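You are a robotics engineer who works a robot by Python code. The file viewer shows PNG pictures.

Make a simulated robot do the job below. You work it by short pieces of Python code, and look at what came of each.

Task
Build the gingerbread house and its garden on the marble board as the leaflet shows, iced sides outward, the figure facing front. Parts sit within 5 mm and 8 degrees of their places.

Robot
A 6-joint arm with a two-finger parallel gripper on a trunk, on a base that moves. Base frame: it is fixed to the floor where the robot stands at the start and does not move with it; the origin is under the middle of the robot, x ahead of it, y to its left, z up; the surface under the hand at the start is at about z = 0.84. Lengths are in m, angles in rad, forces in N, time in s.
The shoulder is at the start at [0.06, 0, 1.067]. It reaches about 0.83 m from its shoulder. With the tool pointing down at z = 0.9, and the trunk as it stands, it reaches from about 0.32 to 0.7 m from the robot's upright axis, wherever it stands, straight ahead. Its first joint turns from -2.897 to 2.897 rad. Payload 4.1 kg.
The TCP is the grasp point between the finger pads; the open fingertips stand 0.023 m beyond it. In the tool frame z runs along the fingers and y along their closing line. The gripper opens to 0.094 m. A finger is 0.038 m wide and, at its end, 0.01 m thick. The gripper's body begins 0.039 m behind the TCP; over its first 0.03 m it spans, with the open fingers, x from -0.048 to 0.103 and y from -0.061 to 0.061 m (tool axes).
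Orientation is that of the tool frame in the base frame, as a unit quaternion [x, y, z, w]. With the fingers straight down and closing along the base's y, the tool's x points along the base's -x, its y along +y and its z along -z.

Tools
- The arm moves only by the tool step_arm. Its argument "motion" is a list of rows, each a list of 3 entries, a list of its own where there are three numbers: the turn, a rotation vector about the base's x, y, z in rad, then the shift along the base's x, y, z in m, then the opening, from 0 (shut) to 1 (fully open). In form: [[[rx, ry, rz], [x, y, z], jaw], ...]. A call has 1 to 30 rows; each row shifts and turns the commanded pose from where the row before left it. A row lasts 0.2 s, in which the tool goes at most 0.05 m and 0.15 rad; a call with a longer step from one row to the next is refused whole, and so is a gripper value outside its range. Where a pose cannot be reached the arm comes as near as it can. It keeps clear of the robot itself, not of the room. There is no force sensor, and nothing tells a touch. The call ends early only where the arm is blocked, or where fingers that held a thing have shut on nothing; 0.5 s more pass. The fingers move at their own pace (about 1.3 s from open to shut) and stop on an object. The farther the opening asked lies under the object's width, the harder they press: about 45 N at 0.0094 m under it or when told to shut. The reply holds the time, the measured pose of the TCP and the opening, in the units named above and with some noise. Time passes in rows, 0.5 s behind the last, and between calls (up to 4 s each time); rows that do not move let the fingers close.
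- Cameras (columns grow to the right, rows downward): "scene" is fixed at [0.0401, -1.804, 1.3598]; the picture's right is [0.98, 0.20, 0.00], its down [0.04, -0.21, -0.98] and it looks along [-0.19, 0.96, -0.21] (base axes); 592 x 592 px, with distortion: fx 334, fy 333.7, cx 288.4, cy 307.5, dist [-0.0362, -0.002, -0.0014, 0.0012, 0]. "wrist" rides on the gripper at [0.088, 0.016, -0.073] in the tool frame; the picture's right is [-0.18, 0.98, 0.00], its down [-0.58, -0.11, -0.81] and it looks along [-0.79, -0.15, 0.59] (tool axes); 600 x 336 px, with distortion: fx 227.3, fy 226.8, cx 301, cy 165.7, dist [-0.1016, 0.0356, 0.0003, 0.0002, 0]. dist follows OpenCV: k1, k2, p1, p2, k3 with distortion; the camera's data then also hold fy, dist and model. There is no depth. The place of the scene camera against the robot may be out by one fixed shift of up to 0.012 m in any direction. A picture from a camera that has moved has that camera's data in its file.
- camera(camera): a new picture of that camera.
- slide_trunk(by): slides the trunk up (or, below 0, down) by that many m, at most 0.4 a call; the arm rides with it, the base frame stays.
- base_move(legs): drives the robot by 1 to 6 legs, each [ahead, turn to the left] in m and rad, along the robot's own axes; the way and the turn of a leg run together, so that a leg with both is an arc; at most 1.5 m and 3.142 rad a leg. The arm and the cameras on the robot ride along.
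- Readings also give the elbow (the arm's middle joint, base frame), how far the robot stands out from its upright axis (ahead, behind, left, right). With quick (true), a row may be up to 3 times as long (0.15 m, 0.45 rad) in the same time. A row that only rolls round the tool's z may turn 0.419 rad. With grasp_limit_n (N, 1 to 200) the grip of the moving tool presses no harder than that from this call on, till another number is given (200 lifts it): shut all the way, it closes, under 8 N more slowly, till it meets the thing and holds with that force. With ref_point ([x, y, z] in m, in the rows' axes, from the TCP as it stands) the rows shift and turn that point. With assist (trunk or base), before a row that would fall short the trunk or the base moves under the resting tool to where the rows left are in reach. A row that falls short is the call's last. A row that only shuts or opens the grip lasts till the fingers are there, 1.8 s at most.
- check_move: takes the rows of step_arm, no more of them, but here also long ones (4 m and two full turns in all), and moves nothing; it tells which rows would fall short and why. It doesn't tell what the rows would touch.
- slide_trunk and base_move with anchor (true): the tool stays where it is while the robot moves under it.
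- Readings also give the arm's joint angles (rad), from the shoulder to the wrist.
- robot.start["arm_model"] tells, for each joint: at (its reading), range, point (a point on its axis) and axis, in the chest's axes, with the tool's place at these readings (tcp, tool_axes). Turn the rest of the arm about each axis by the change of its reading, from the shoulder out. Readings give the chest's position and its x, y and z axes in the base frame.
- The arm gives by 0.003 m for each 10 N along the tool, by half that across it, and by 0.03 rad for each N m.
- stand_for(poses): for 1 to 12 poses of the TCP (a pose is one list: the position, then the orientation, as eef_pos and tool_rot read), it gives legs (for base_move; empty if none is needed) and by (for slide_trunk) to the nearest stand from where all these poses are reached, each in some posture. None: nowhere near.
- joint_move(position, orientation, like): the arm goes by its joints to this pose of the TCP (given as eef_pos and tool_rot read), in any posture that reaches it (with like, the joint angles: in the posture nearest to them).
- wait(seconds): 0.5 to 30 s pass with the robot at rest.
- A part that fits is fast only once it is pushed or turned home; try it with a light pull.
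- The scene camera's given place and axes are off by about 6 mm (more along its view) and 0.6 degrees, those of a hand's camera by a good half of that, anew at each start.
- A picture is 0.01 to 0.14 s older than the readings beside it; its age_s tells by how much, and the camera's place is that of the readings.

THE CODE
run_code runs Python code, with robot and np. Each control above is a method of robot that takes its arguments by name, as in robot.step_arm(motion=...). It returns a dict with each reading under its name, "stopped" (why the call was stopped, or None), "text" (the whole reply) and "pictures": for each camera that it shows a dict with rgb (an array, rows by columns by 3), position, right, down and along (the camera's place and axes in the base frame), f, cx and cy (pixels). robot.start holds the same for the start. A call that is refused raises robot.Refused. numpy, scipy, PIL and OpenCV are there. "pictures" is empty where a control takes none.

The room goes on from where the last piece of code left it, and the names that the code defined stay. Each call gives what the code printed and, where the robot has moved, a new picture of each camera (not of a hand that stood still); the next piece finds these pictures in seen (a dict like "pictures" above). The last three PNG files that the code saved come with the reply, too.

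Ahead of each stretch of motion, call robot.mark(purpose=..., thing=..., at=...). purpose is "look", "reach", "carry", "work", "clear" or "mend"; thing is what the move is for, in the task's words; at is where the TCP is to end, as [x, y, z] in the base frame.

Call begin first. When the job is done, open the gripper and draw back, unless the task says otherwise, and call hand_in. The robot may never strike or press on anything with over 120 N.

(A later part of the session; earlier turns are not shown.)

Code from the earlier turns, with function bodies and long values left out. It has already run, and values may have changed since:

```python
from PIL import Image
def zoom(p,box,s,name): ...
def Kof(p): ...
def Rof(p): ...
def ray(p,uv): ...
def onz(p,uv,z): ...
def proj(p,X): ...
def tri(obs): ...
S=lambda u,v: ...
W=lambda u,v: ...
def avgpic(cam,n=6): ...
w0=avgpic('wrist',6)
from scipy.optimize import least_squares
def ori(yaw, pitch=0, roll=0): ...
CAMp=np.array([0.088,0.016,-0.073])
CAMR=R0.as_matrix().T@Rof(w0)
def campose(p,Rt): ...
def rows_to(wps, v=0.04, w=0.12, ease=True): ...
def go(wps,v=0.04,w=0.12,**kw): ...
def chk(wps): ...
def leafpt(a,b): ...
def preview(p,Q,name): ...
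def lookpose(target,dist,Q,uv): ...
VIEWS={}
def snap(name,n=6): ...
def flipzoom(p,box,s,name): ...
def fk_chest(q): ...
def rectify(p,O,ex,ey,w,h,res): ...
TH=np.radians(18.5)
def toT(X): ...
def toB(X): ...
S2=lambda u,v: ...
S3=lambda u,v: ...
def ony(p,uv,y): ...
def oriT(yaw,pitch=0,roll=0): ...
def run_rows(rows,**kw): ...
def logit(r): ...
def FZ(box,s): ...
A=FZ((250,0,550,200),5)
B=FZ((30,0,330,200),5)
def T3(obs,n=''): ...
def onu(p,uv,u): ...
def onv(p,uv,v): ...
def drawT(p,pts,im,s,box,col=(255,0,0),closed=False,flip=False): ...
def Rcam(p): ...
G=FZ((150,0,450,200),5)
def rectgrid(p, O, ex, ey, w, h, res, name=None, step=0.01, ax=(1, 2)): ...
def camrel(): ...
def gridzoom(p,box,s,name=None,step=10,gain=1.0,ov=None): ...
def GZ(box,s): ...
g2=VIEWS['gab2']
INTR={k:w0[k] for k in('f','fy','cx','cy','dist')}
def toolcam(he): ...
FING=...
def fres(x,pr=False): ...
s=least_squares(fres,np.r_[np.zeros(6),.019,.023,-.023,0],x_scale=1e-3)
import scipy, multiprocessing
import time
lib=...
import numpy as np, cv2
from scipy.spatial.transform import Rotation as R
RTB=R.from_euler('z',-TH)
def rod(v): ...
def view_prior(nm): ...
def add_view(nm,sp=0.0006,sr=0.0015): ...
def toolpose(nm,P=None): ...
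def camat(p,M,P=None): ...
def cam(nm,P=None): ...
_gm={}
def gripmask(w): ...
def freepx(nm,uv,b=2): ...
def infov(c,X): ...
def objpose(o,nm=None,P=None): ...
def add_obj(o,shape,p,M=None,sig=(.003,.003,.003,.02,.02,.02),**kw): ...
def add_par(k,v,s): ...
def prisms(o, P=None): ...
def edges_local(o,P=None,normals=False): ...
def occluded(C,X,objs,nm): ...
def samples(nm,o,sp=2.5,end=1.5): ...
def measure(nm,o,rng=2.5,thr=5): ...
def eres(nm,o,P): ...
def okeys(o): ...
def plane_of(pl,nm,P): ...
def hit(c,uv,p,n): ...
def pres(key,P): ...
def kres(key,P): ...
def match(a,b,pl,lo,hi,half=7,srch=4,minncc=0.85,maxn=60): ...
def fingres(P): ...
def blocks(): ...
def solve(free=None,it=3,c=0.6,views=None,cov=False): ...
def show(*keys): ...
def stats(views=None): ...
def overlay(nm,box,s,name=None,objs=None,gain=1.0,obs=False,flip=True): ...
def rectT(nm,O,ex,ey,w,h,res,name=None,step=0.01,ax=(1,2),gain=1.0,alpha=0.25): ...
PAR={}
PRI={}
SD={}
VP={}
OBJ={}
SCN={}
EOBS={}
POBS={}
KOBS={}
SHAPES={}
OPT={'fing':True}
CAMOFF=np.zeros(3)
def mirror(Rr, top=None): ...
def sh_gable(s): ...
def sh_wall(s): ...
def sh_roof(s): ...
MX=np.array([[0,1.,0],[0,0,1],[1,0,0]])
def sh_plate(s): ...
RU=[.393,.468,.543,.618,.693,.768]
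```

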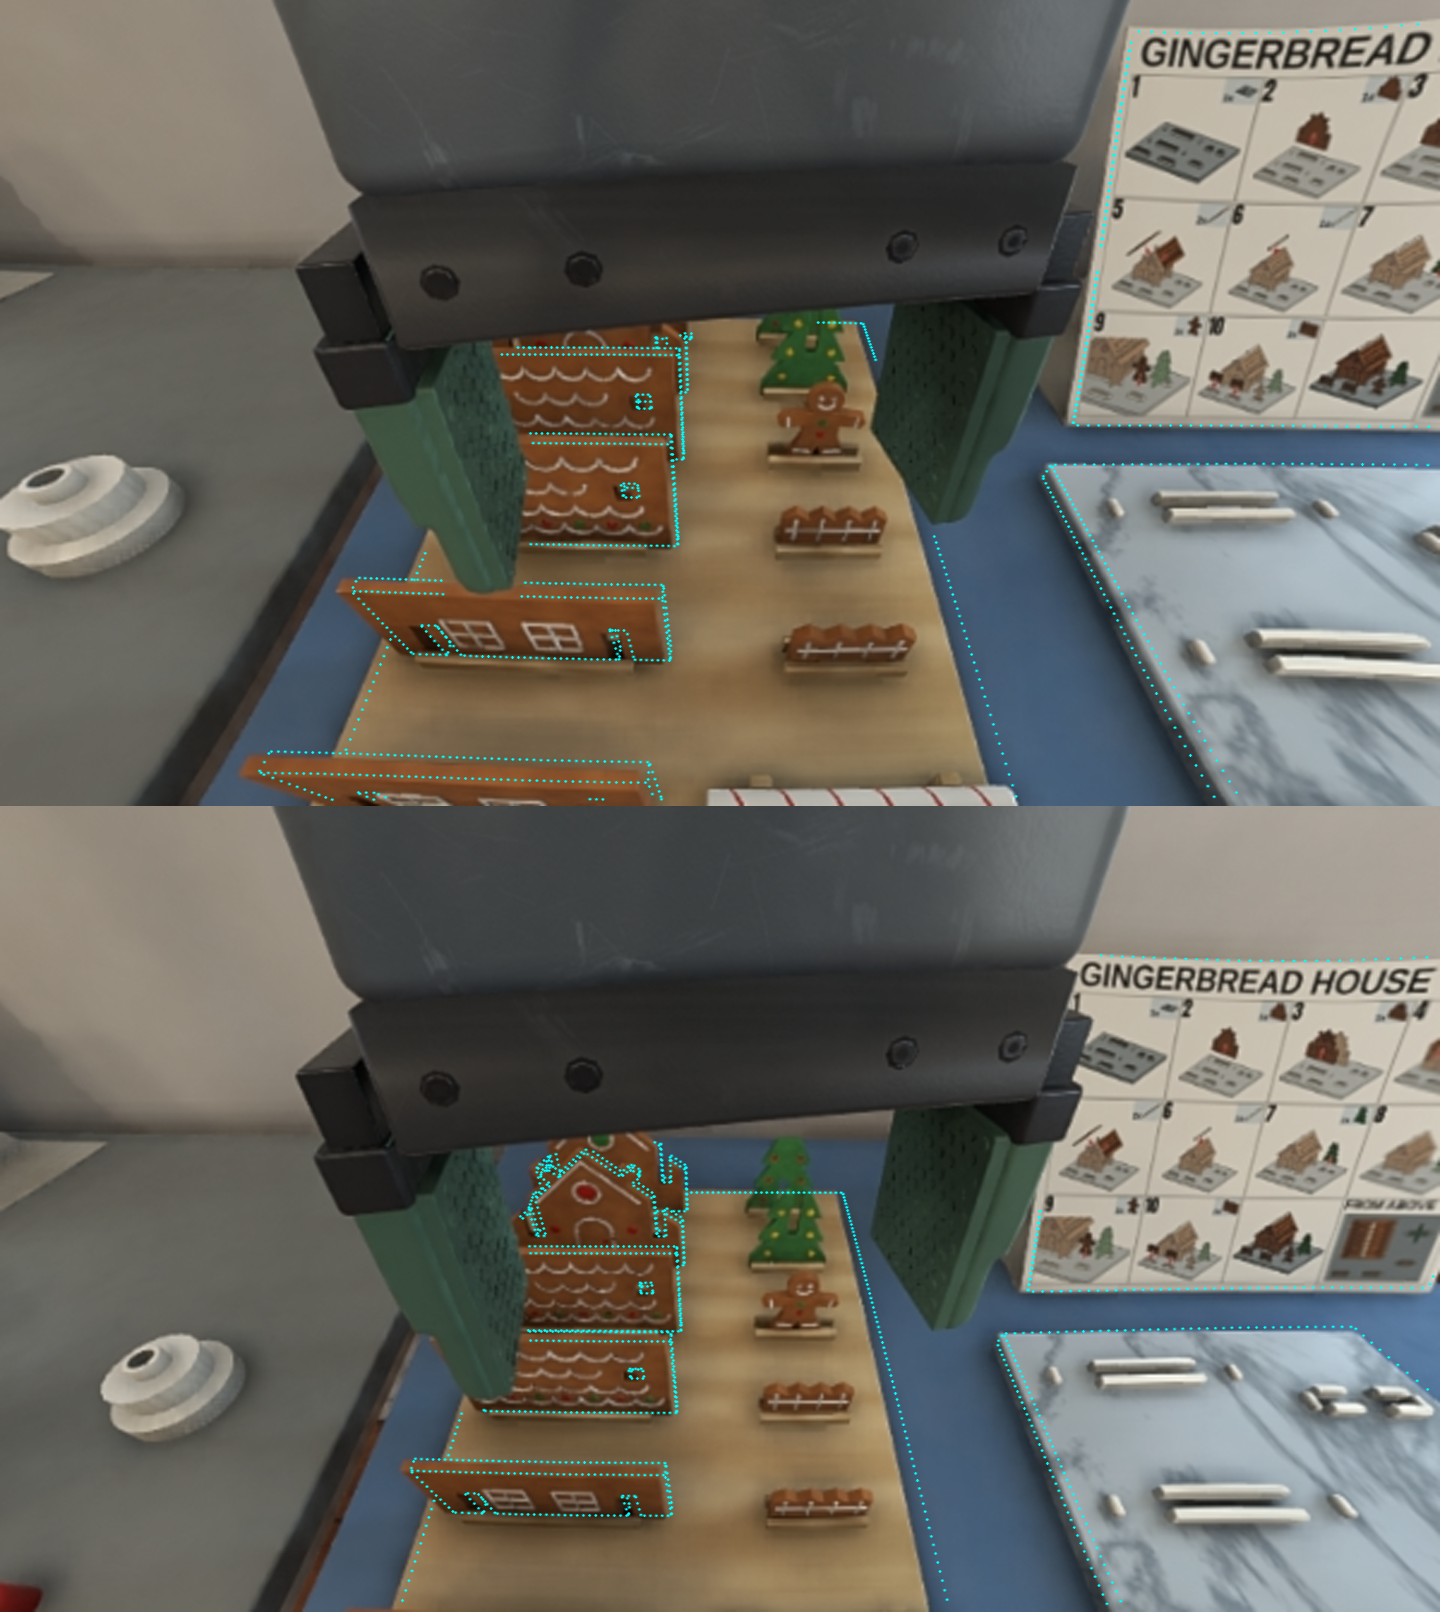

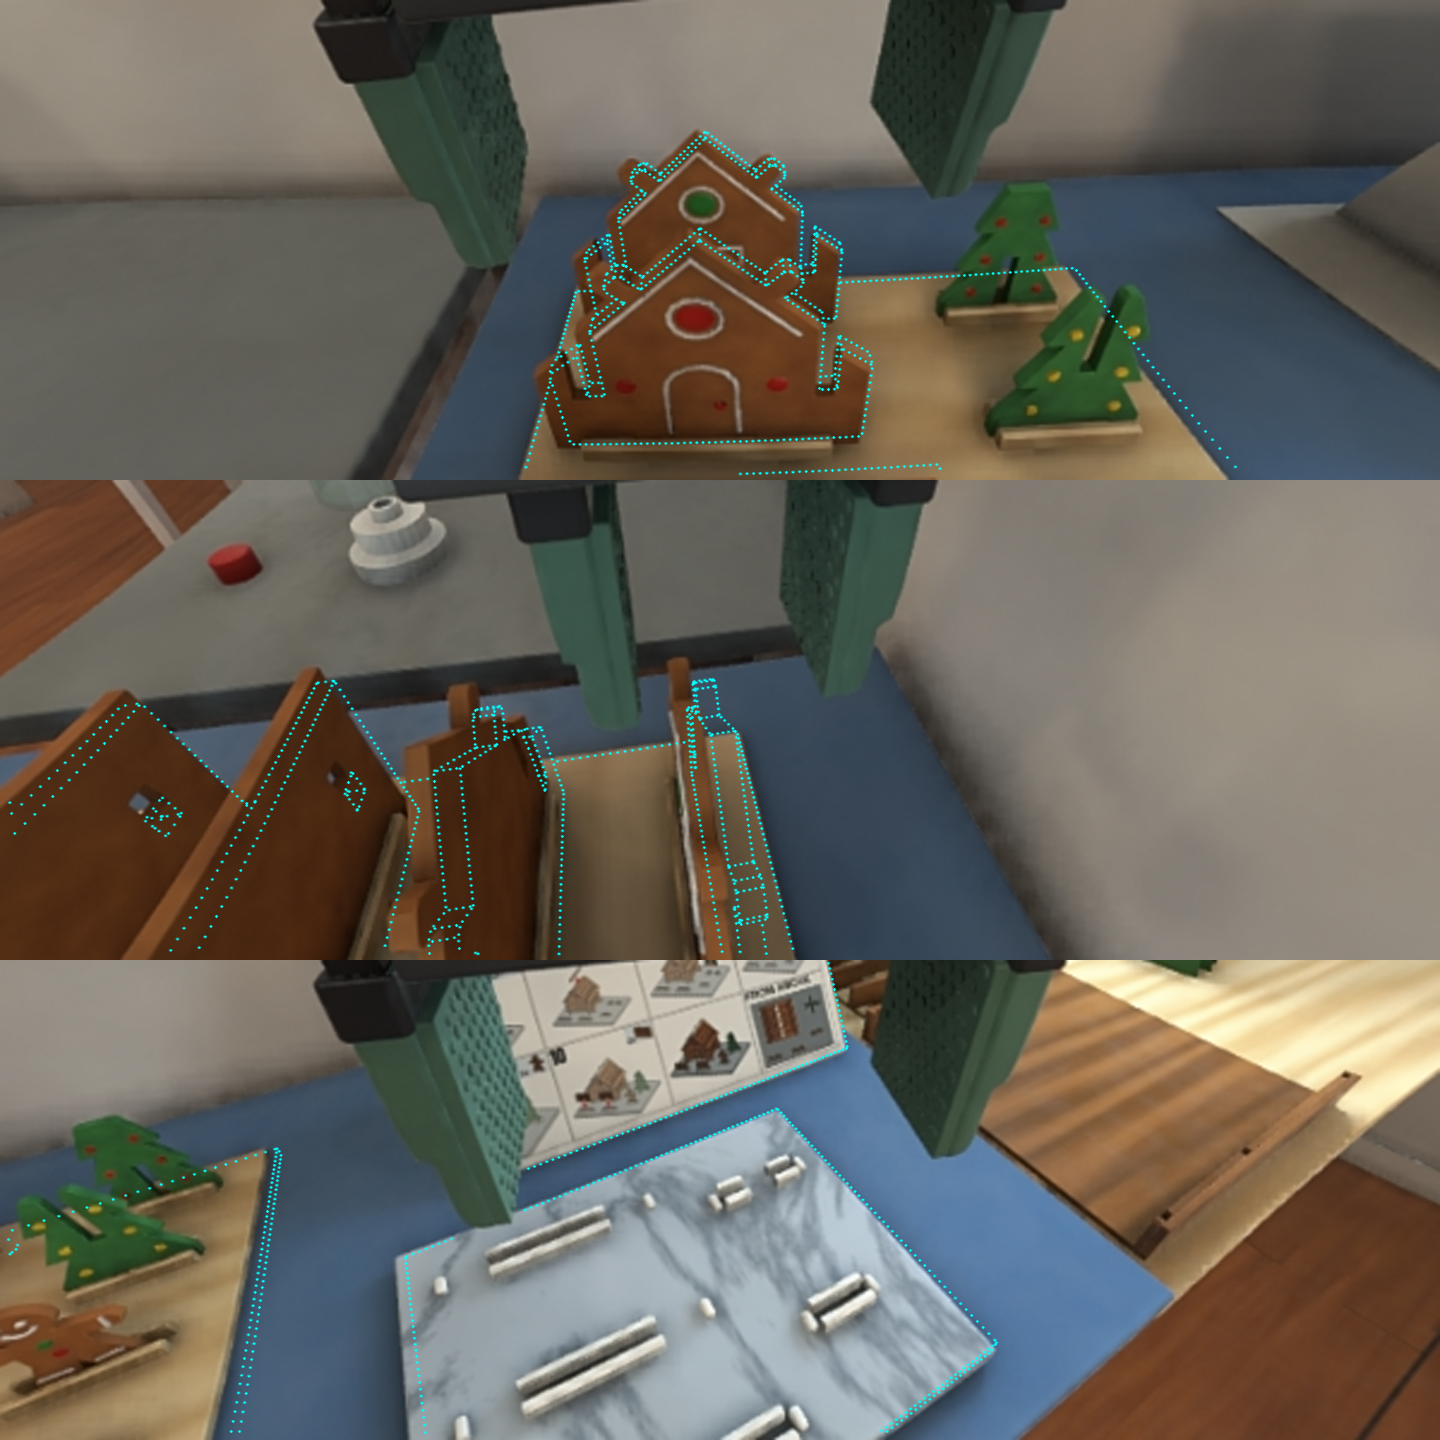

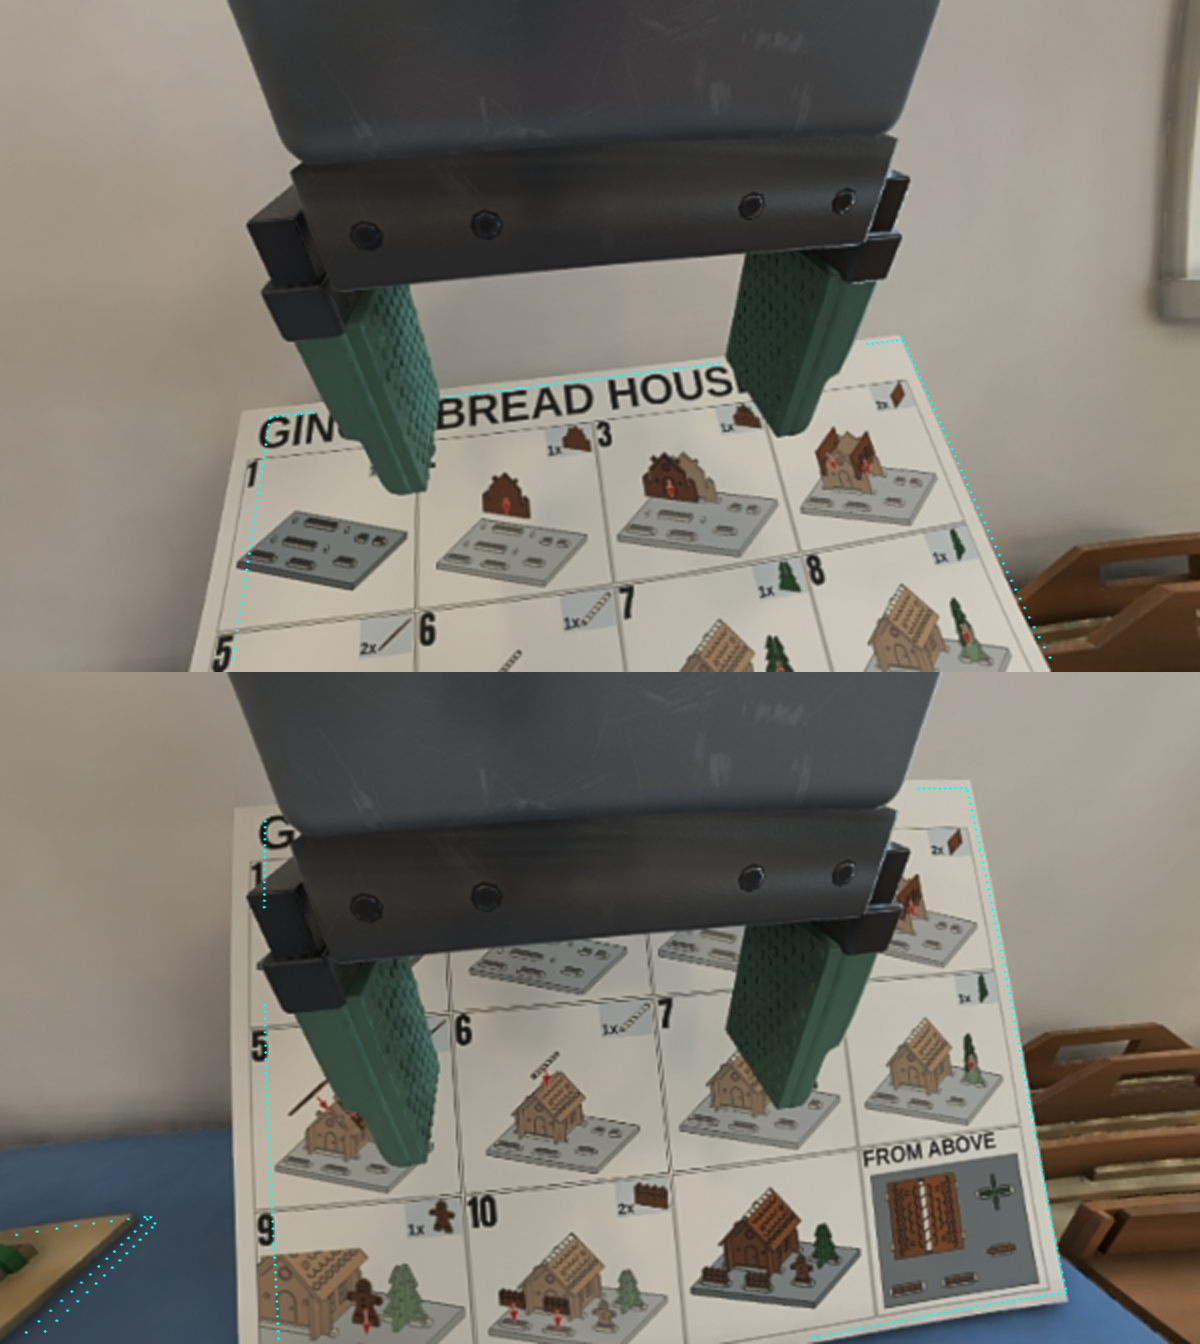

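```python
def vtx(o,spec):
    # spec: list of (loop, index, side) side -1 front(iced), +1 back
    def fn(P):
        loops,h,lp,lM=prisms(o,P)[0]
        return [lM@np.r_[sd*h,loops[l][i]]+lp for l,i,sd in spec]
    return fn
def addk(nm,o,items,w=1.0): KOBS[(nm,o)]=(vtx(o,[i[:3] for i in items]),np.array([i[3] for i in items],float),w)
G2=FZ((150,0,600,200),3.4)
# polygon +a is +v (left as seen from the robot)
addk('rack1','wallB',[(0,7,-1,A(1133,701)),(0,4,-1,A(585,684)),(0,6,-1,A(1120,575)),(0,5,-1,A(456,550)),(0,1,-1,A(636,624)),(0,2,-1,A(606,624)),(0,10,-1,A(1010,638)),(0,9,-1,A(1040,638))])
addk('rack1','wallA',[(0,5,-1,A(253,935)),(0,5,1,A(272,899)),(0,6,-1,A(1088,968)),(0,6,1,A(1083,925))])
addk('rack1','roofA',[(0,3,-1,A(1152,461)),(0,2,-1,A(1139,246)),(2,2,-1,A(1031,329))])
addk('rack1','roofB',[(0,3,-1,A(1165,278)),(0,2,-1,A(1155,60)),(2,2,-1,A(1062,145))])
addk('gab2','roofA',[(0,1,-1,G2(152,299)),(0,1,1,G2(180,297))]); addk('gab2','roofB',[(0,1,-1,G2(428,268)),(0,1,1,G2(453,266))])
addk('gab1','gabF',[(0,0,-1,G(413,933)),(0,24,-1,G(1039,923)),(0,12,-1,G(687,508)),(0,1,-1,G(363,786)),(0,23,-1,G(1062,773)),(0,3,-1,G(445,833)),(0,4,-1,G(481,832)),(0,20,-1,G(949,825)),(0,21,-1,G(986,824)),(0,5,-1,G(448,697)),(0,19,-1,G(960,686))])
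addk('gab1','gabB',[(0,24,-1,G(987,672)),(0,12,-1,G(703,287)),(0,1,-1,G(444,540)),(0,23,-1,G(1000,530)),(0,5,-1,G(515,455)),(0,19,-1,G(917,447))])
addk('gab2','gabF',[(0,12,-1,G2(574,381)),(0,12,1,G2(606,377)),(0,0,1,G2(777,430)),(0,2,1,G2(742,335))]); addk('gab2','gabB',[(0,12,1,G2(995,328))])
addk('w0','board',[(0,3,1,W(465,93)),(0,0,1,W(693,342)),(0,1,1,W(1087,189))]); addk('rack1','board',[(0,1,1,B(833,286))])
addk('w0','rack',[(0,0,1,W(1227,302))]); addk('gab2','rack',[(0,1,1,G2(1049,358))]); addk('gab1','rack',[(0,0,1,G(1468,556))]); addk('leaf2','rack',[(0,0,1,(532,64))])
addk('leaf2','leaf',[(0,3,-1,(66,21)),(0,1,-1,(483,268)),(0,2,-1,(114,281.5))]); addk('w0','leaf',[(0,3,-1,W(620,405))]); addk('rack1','leaf',[(0,0,-1,B(873,203))]); addk('leaf1','leaf',[(0,1,-1,(478.5,130)),(0,2,-1,(149.5,168))])
PRI['o_rack']=(np.zeros(6),np.array([.02,.02,.005,1e-6,1e-6,.03])); PRI['s_rack']=(PRI['s_rack'][0],np.array([.002,.02,.004]))
for o in('wallA','wallB','roofA','roofB','gabF','gabB'): PRI['o_'+o][1][:2]=0.01
t0=time.time(); solve(it=6,c=1); print(time.time()-t0)
show('he','o_rack','o_board','o_leaf','s_rack','s_board','s_leaf'); stats()
def allmatch(views=None,ref=None):
    for a,b in ref:
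        match(a,b,('leaf',0,0.),(-.21,0.005),(.21,.305),maxn=50); match(a,b,('board',2,0.),(-.128,-.165),(.128,.165),half=8,maxn=40,minncc=.9)
def alledges(views,rng,objs=None):
    for nm in views:
        for o in SCN[nm]:
            if (objs is None or o in objs) and not OBJ[o].get('nofit'): measure(nm,o,rng)
for a,b in [('leaf2','leaf1'),('leaf2','w0'),('leaf2','rack1'),('leaf2','rack1b'),('leaf2','rack2'),('leaf2','rack3'),('leaf1','rack3'),('leaf1','rack1b'),('rack1','rack2')]:
    print(match(a,b,('leaf',0,0.),(-.21,0.005),(.21,.305),maxn=50),end=' ')
for rng in (5,3,2):
    alledges(VIEWS,rng); solve(it=2,c=rng/4)
print(time.time()-t0)
show(*PAR)
Image.fromarray(np.vstack([overlay(n,(0,0,600,220),2.4) for n in('rack1b','rack3')])).save('a.png')
Image.fromarray(np.vstack([overlay(n,(0,0,600,170),2.4) for n in('gab1','gab2','w0')])).save('b.png')
```

```text
0.4039146900177002
          he [  5.12   0.56  -0.78 -11.83  -4.75  -4.34] +- [0.66 0.33 0.97 2.41 4.03 2.84]
      o_rack [-1.03  4.17  4.13  0.    0.   -6.88] +- [2.09 1.55 1.38 0.   0.   5.32]
     o_board [-1.42  5.28  1.67  0.    0.   -6.09] +- [1.77 1.62 2.42 0.   0.   6.65]
      o_leaf [-6.41  9.44  0.91  1.08 -9.89  4.06] +- [2.38 1.49 1.92 1.68 6.36 5.84]
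      s_rack [222.96 163.95   8.  ] +- [1.81 1.2  4.  ]
     s_board [129.74 167.97  15.  ] +- [1.35 1.2  4.  ]
      s_leaf [211.64 304.99] +- [1.55 2.31]
('k', 'rack1', 'wallB') 16 med|r| 0.15; ('k', 'rack1', 'wallA') 8 med|r| 0.53; ('k', 'rack1', 'roofA') 6 med|r| 0.14; ('k', 'rack1', 'roofB') 6 med|r| 0.17; ('k', 'gab2', 'roofA') 4 med|r| 0.24; ('k', 'gab2', 'roofB') 4 med|r| 0.28; ('k', 'gab1', 'gabF') 22 med|r| 0.16; ('k', 'gab1', 'gabB') 12 med|r| 0.20; ('k', 'gab2', 'gabF') 8 med|r| 0.82; ('k', 'gab2', 'gabB') 2 med|r| 0.24; ('k', 'w0', 'board') 6 med|r| 0.16; ('k', 'rack1', 'board') 2 med|r| 0.19; ('k', 'w0', 'rack') 2 med|r| 0.48; ('k', 'gab2', 'rack') 2 med|r| 0.17; ('k', 'gab1', 'rack') 2 med|r| 0.28; ('k', 'leaf2', 'rack') 2 med|r| 0.41; ('k', 'leaf2', 'leaf') 6 med|r| 0.12; ('k', 'w0', 'leaf') 2 med|r| 0.24; ('k', 'rack1', 'leaf') 2 med|r| 0.38; ('k', 'leaf1', 'leaf') 4 med|r| 0.28; ('f',) 22 med|r| 0.22; 
28 45 22 22 28 29 16 11 42 5.080551862716675
          he [ 5.65  0.63 -0.93 -8.26 -5.18 -5.28] +- [0.48 0.18 0.74 0.84 1.7  1.13]
        intr [ 0.46  0.12 -0.8  -0.16 -0.43 -0.05] +- [1.55 0.88 1.17 1.8  1.17 0.53]
        fing [ 18.46  23.17 -28.23   0.87] +- [0.19 0.61 0.65 0.17]
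           t [6.67] +- [0.05]
     s_gable [ 74.67 135.96  85.32  51.08  59.72  40.1   68.75  56.36  34.59  46.04  13.96   2.04] +- [0.17 0.41 0.4  0.16 0.22 0.46 0.69 0.51 0.21 0.27 0.21 0.26]
      s_wall [75.18 74.5  46.53 54.78 38.52] +- [0.27 0.73 0.33 0.29 0.85]
      s_roof [74.21 99.63 44.91 54.3  51.99 65.88] +- [0.23 0.3  0.38 0.3  0.48 0.63]
     s_board [129.33 169.45  14.03] +- [0.29 0.26 0.24]
      s_rack [223.03 164.6    6.15] +- [1.79 0.22 0.42]
      s_leaf [210.69 301.41] +- [0.29 0.45]
     o_board [-2.7   6.58  4.95  0.    0.   -9.95] +- [0.63 0.52 0.82 0.   0.   1.32]
      o_rack [-1.04  5.48  4.22  0.    0.   -9.63] +- [1.86 0.33 0.85 0.   0.   1.15]
      o_leaf [-9.82 11.56  3.79  2.56 -2.49 -5.49] +- [0.91 0.51 0.63 0.88 1.87 1.33]
     o_wallA [-2.52 -4.29  0.    0.   -0.41  2.06] +- [1.88 0.43 0.   0.   4.96 1.58]
     o_wallB [-2.54 -3.13  0.    0.   -8.71  1.06] +- [1.83 0.26 0.   0.   4.16 1.57]
     o_roofA [-3.41 -2.94  0.    0.   -8.42 -3.11] +- [1.82 0.27 0.   0.   2.64 2.75]
     o_roofB [ -3.61  -2.3    0.     0.   -16.99   0.77] +- [1.81 0.26 0.   0.   2.29 2.29]
      o_gabF [-6.57 -0.83  0.    0.    2.13  2.22] +- [1.8  0.18 0.   0.   2.11 1.83]
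      o_gabB [-7.37  0.24  0.    0.   -2.36 -4.03] +- [1.8  0.22 0.   0.   2.42 2.69]
        v_w0 [ 0.02  0.56  0.71  1.   -0.94  0.18] +- [0.47 0.46 0.44 0.95 1.1  0.97]
     v_leaf1 [-0.11 -0.1  -0.46 -1.09  0.32 -0.61] +- [0.43 0.41 0.39 0.9  1.25 1.  ]
     v_leaf2 [ 0.11  0.05  0.16  0.37  0.84 -0.16] +- [0.36 0.38 0.32 0.74 1.03 0.85]
     v_rack1 [ 0.23 -0.49 -0.2   1.2   0.14  0.39] +- [0.29 0.3  0.28 0.72 0.86 0.65]
    v_rack1b [ 0.32 -0.49 -0.25 -0.14 -0.56 -0.21] +- [0.3  0.3  0.28 0.73 0.87 0.66]
     v_rack2 [-0.3  -0.06  0.31 -1.46  0.02  0.62] +- [0.33 0.32 0.33 0.72 0.87 0.63]
     v_rack3 [-0.48  0.06  0.47 -1.15  0.46  0.3 ] +- [0.33 0.33 0.33 0.73 0.86 0.63]
      v_gab1 [-0.07  0.2  -0.33  0.26  0.81  0.35] +- [0.42 0.38 0.35 0.99 1.21 1.14]
      v_gab2 [ 0.36  0.13 -0.57  1.58 -1.41 -0.04] +- [0.48 0.45 0.4  1.18 1.19 1.14]
at 32 s; pictures: a.png, b.png
```

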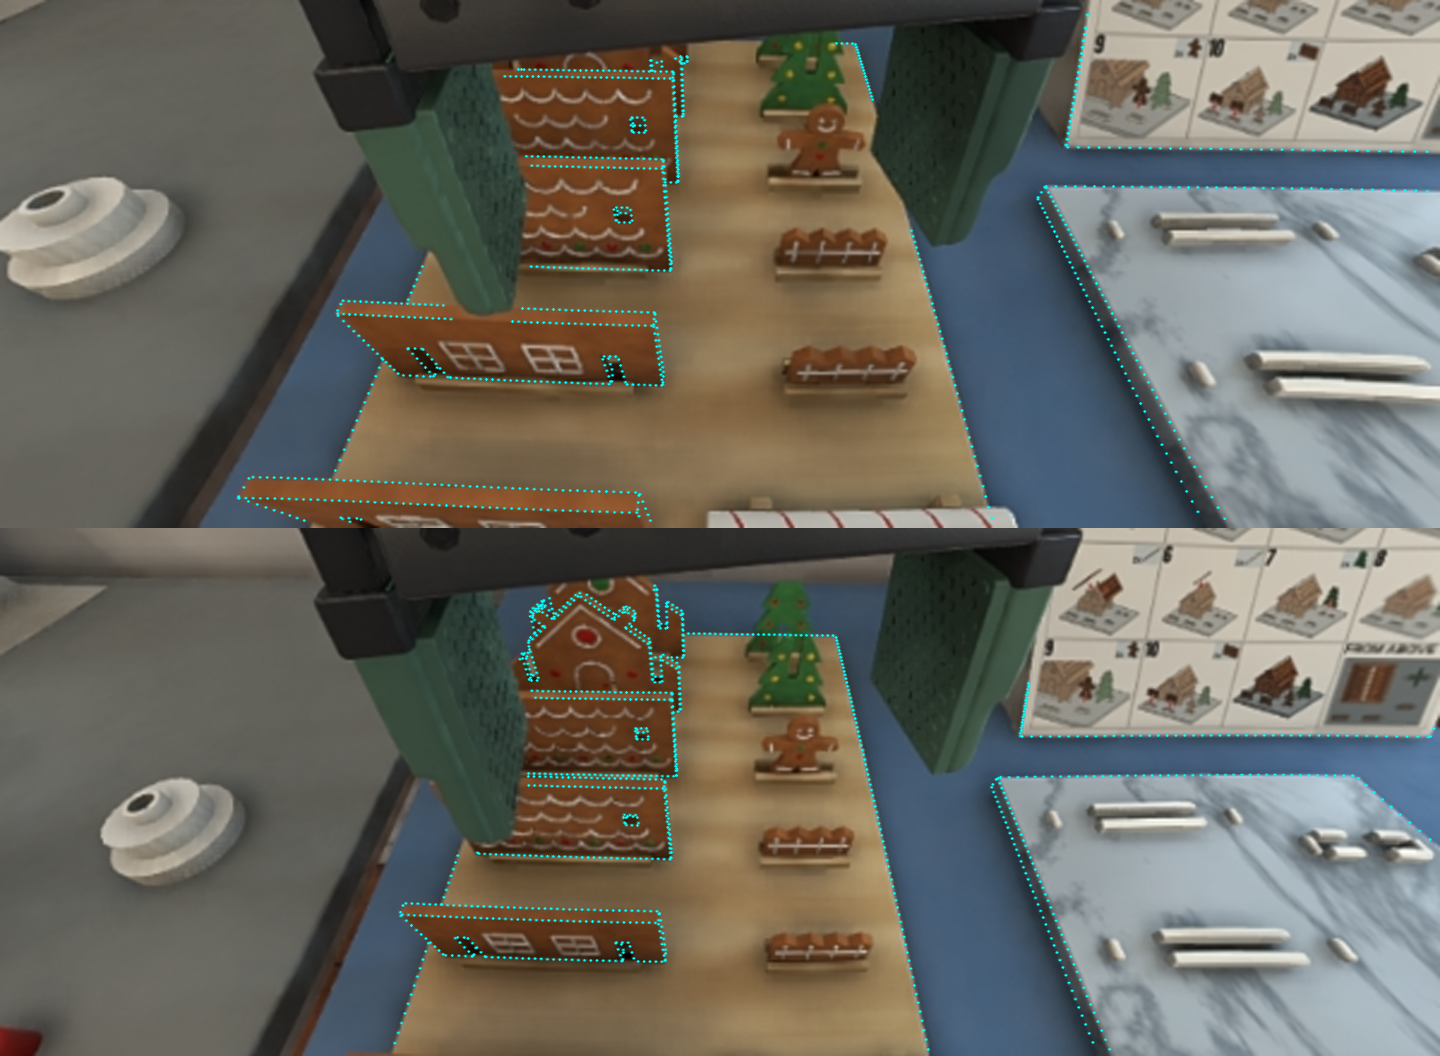

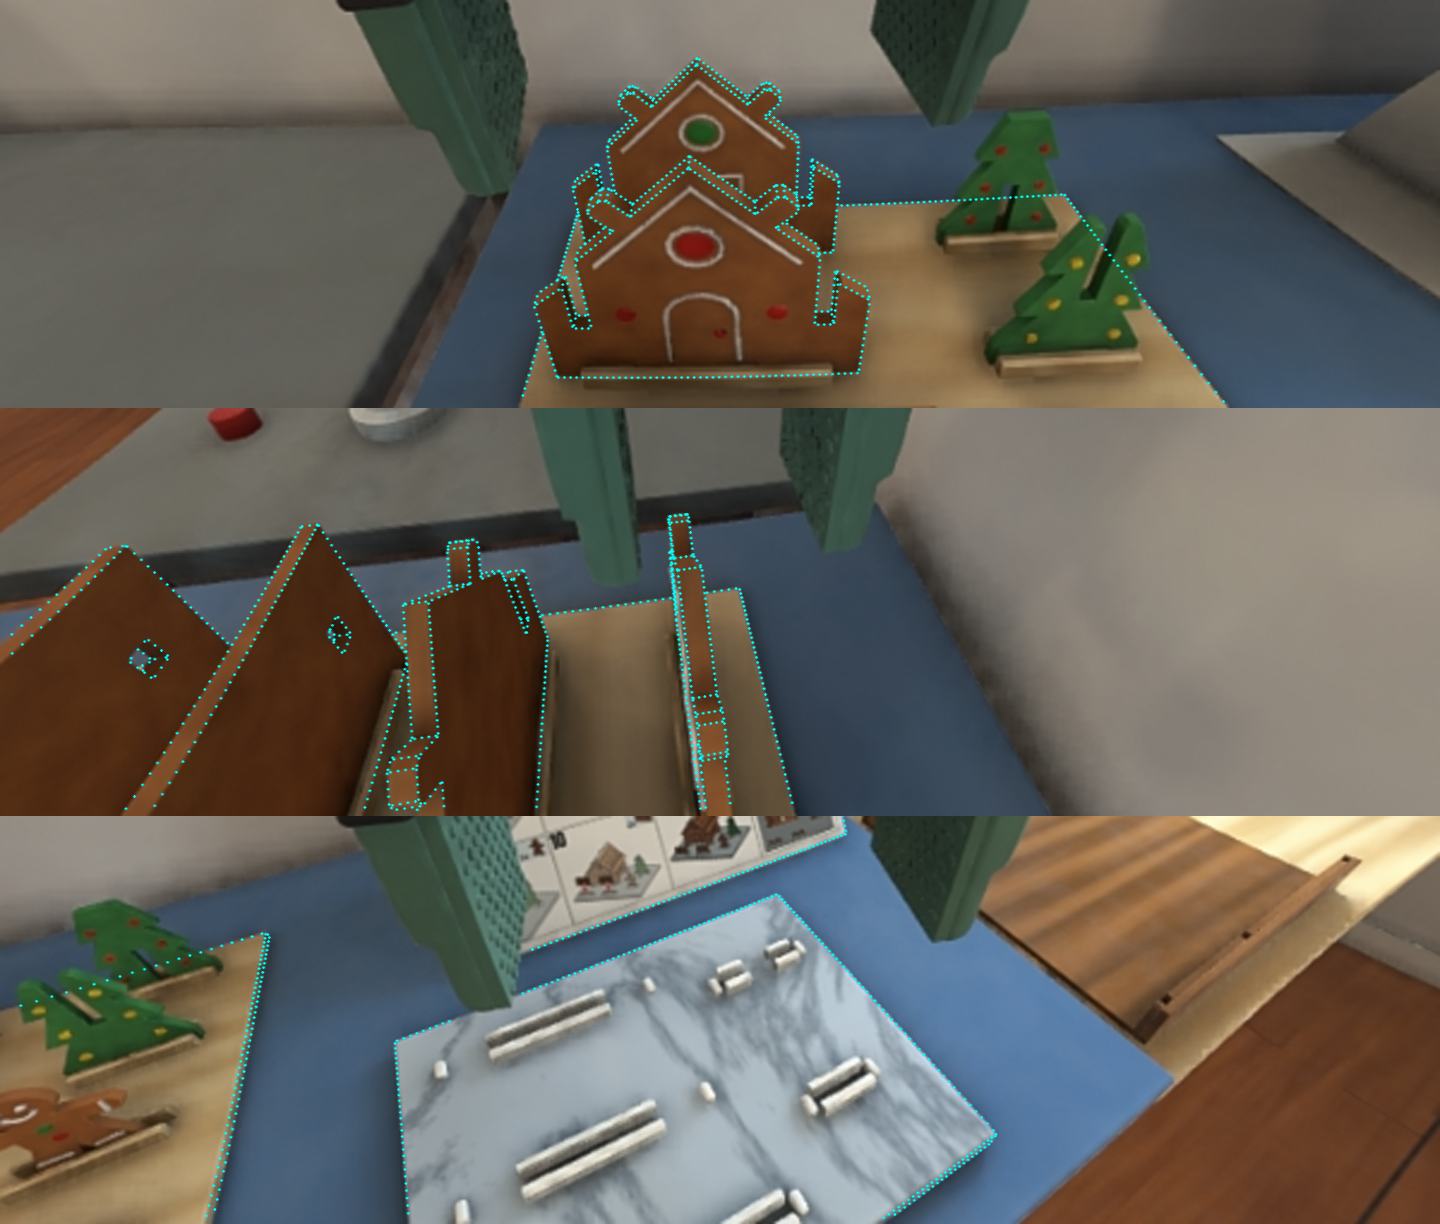

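```python
KOBS.clear()
for a,b in [('w0','rack1'),('w0','rack1b'),('w0','rack2'),('w0','rack3'),('rack1b','rack3')]:
    print(match(a,b,('board',2,0.),(-.128,-.165),(.128,.165),half=6,maxn=40,minncc=.9),end=' ')
for k in [k for k in POBS if k[2][0]=='board']: POBS.pop(k)
Image.fromarray(np.hstack([rectT('w0',[0.61,-0.05,0.86],[0,-1,0],[-1,0,0],.36,.28,.00025,None,ax=(1,0))])).save('a.png')
a=overlay('rack1',(0,45,125,140),10,objs=[]); b=overlay('w0',(225,35,350,125),10,objs=[]); Image.fromarray(np.vstack([a[100:900],b])).save('b.png')
ims=[rectT('gab1',[0.683,0.16,0.96],[0,-1,0],[0,0,-1],.09,.12,.0002),rectT('gab1',[0.757,0.16,0.96],[0,-1,0],[0,0,-1],.09,.12,.0002),rectT('rack1b',[0.609,0.16,0.96],[0,-1,0],[0,0,-1],.09,.12,.0002)]
ims2=[rectT('w0',[0.683,0.16,0.96],[0,-1,0],[0,0,-1],.09,.12,.0002),rectT('rack1b',[0.535,0.16,0.96],[0,-1,0],[0,0,-1],.09,.12,.0002),rectT('w0',[0.609,0.16,0.96],[0,-1,0],[0,0,-1],.09,.12,.0002)]
Image.fromarray(np.vstack([np.hstack(ims),np.hstack(ims2)])).save('c.png')
for o in OBJ: print(o,objpose(o)[0])
```

```text
4 4 6 6 17 board [ 0.4703 -0.2284  0.8549]
rack [0.571  0.2155 0.8472]
leaf [ 0.6524 -0.3184  0.8442]
wallA [0.3902 0.2929 0.8472]
wallB [0.4651 0.2924 0.8472]
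roofA [0.5393 0.2908 0.8472]
roofB [0.6141 0.2898 0.8472]
gabF [0.6861 0.2895 0.8472]
gabB [0.7603 0.2889 0.8472]
at 32 s; pictures: a.png, b.png, c.png
```

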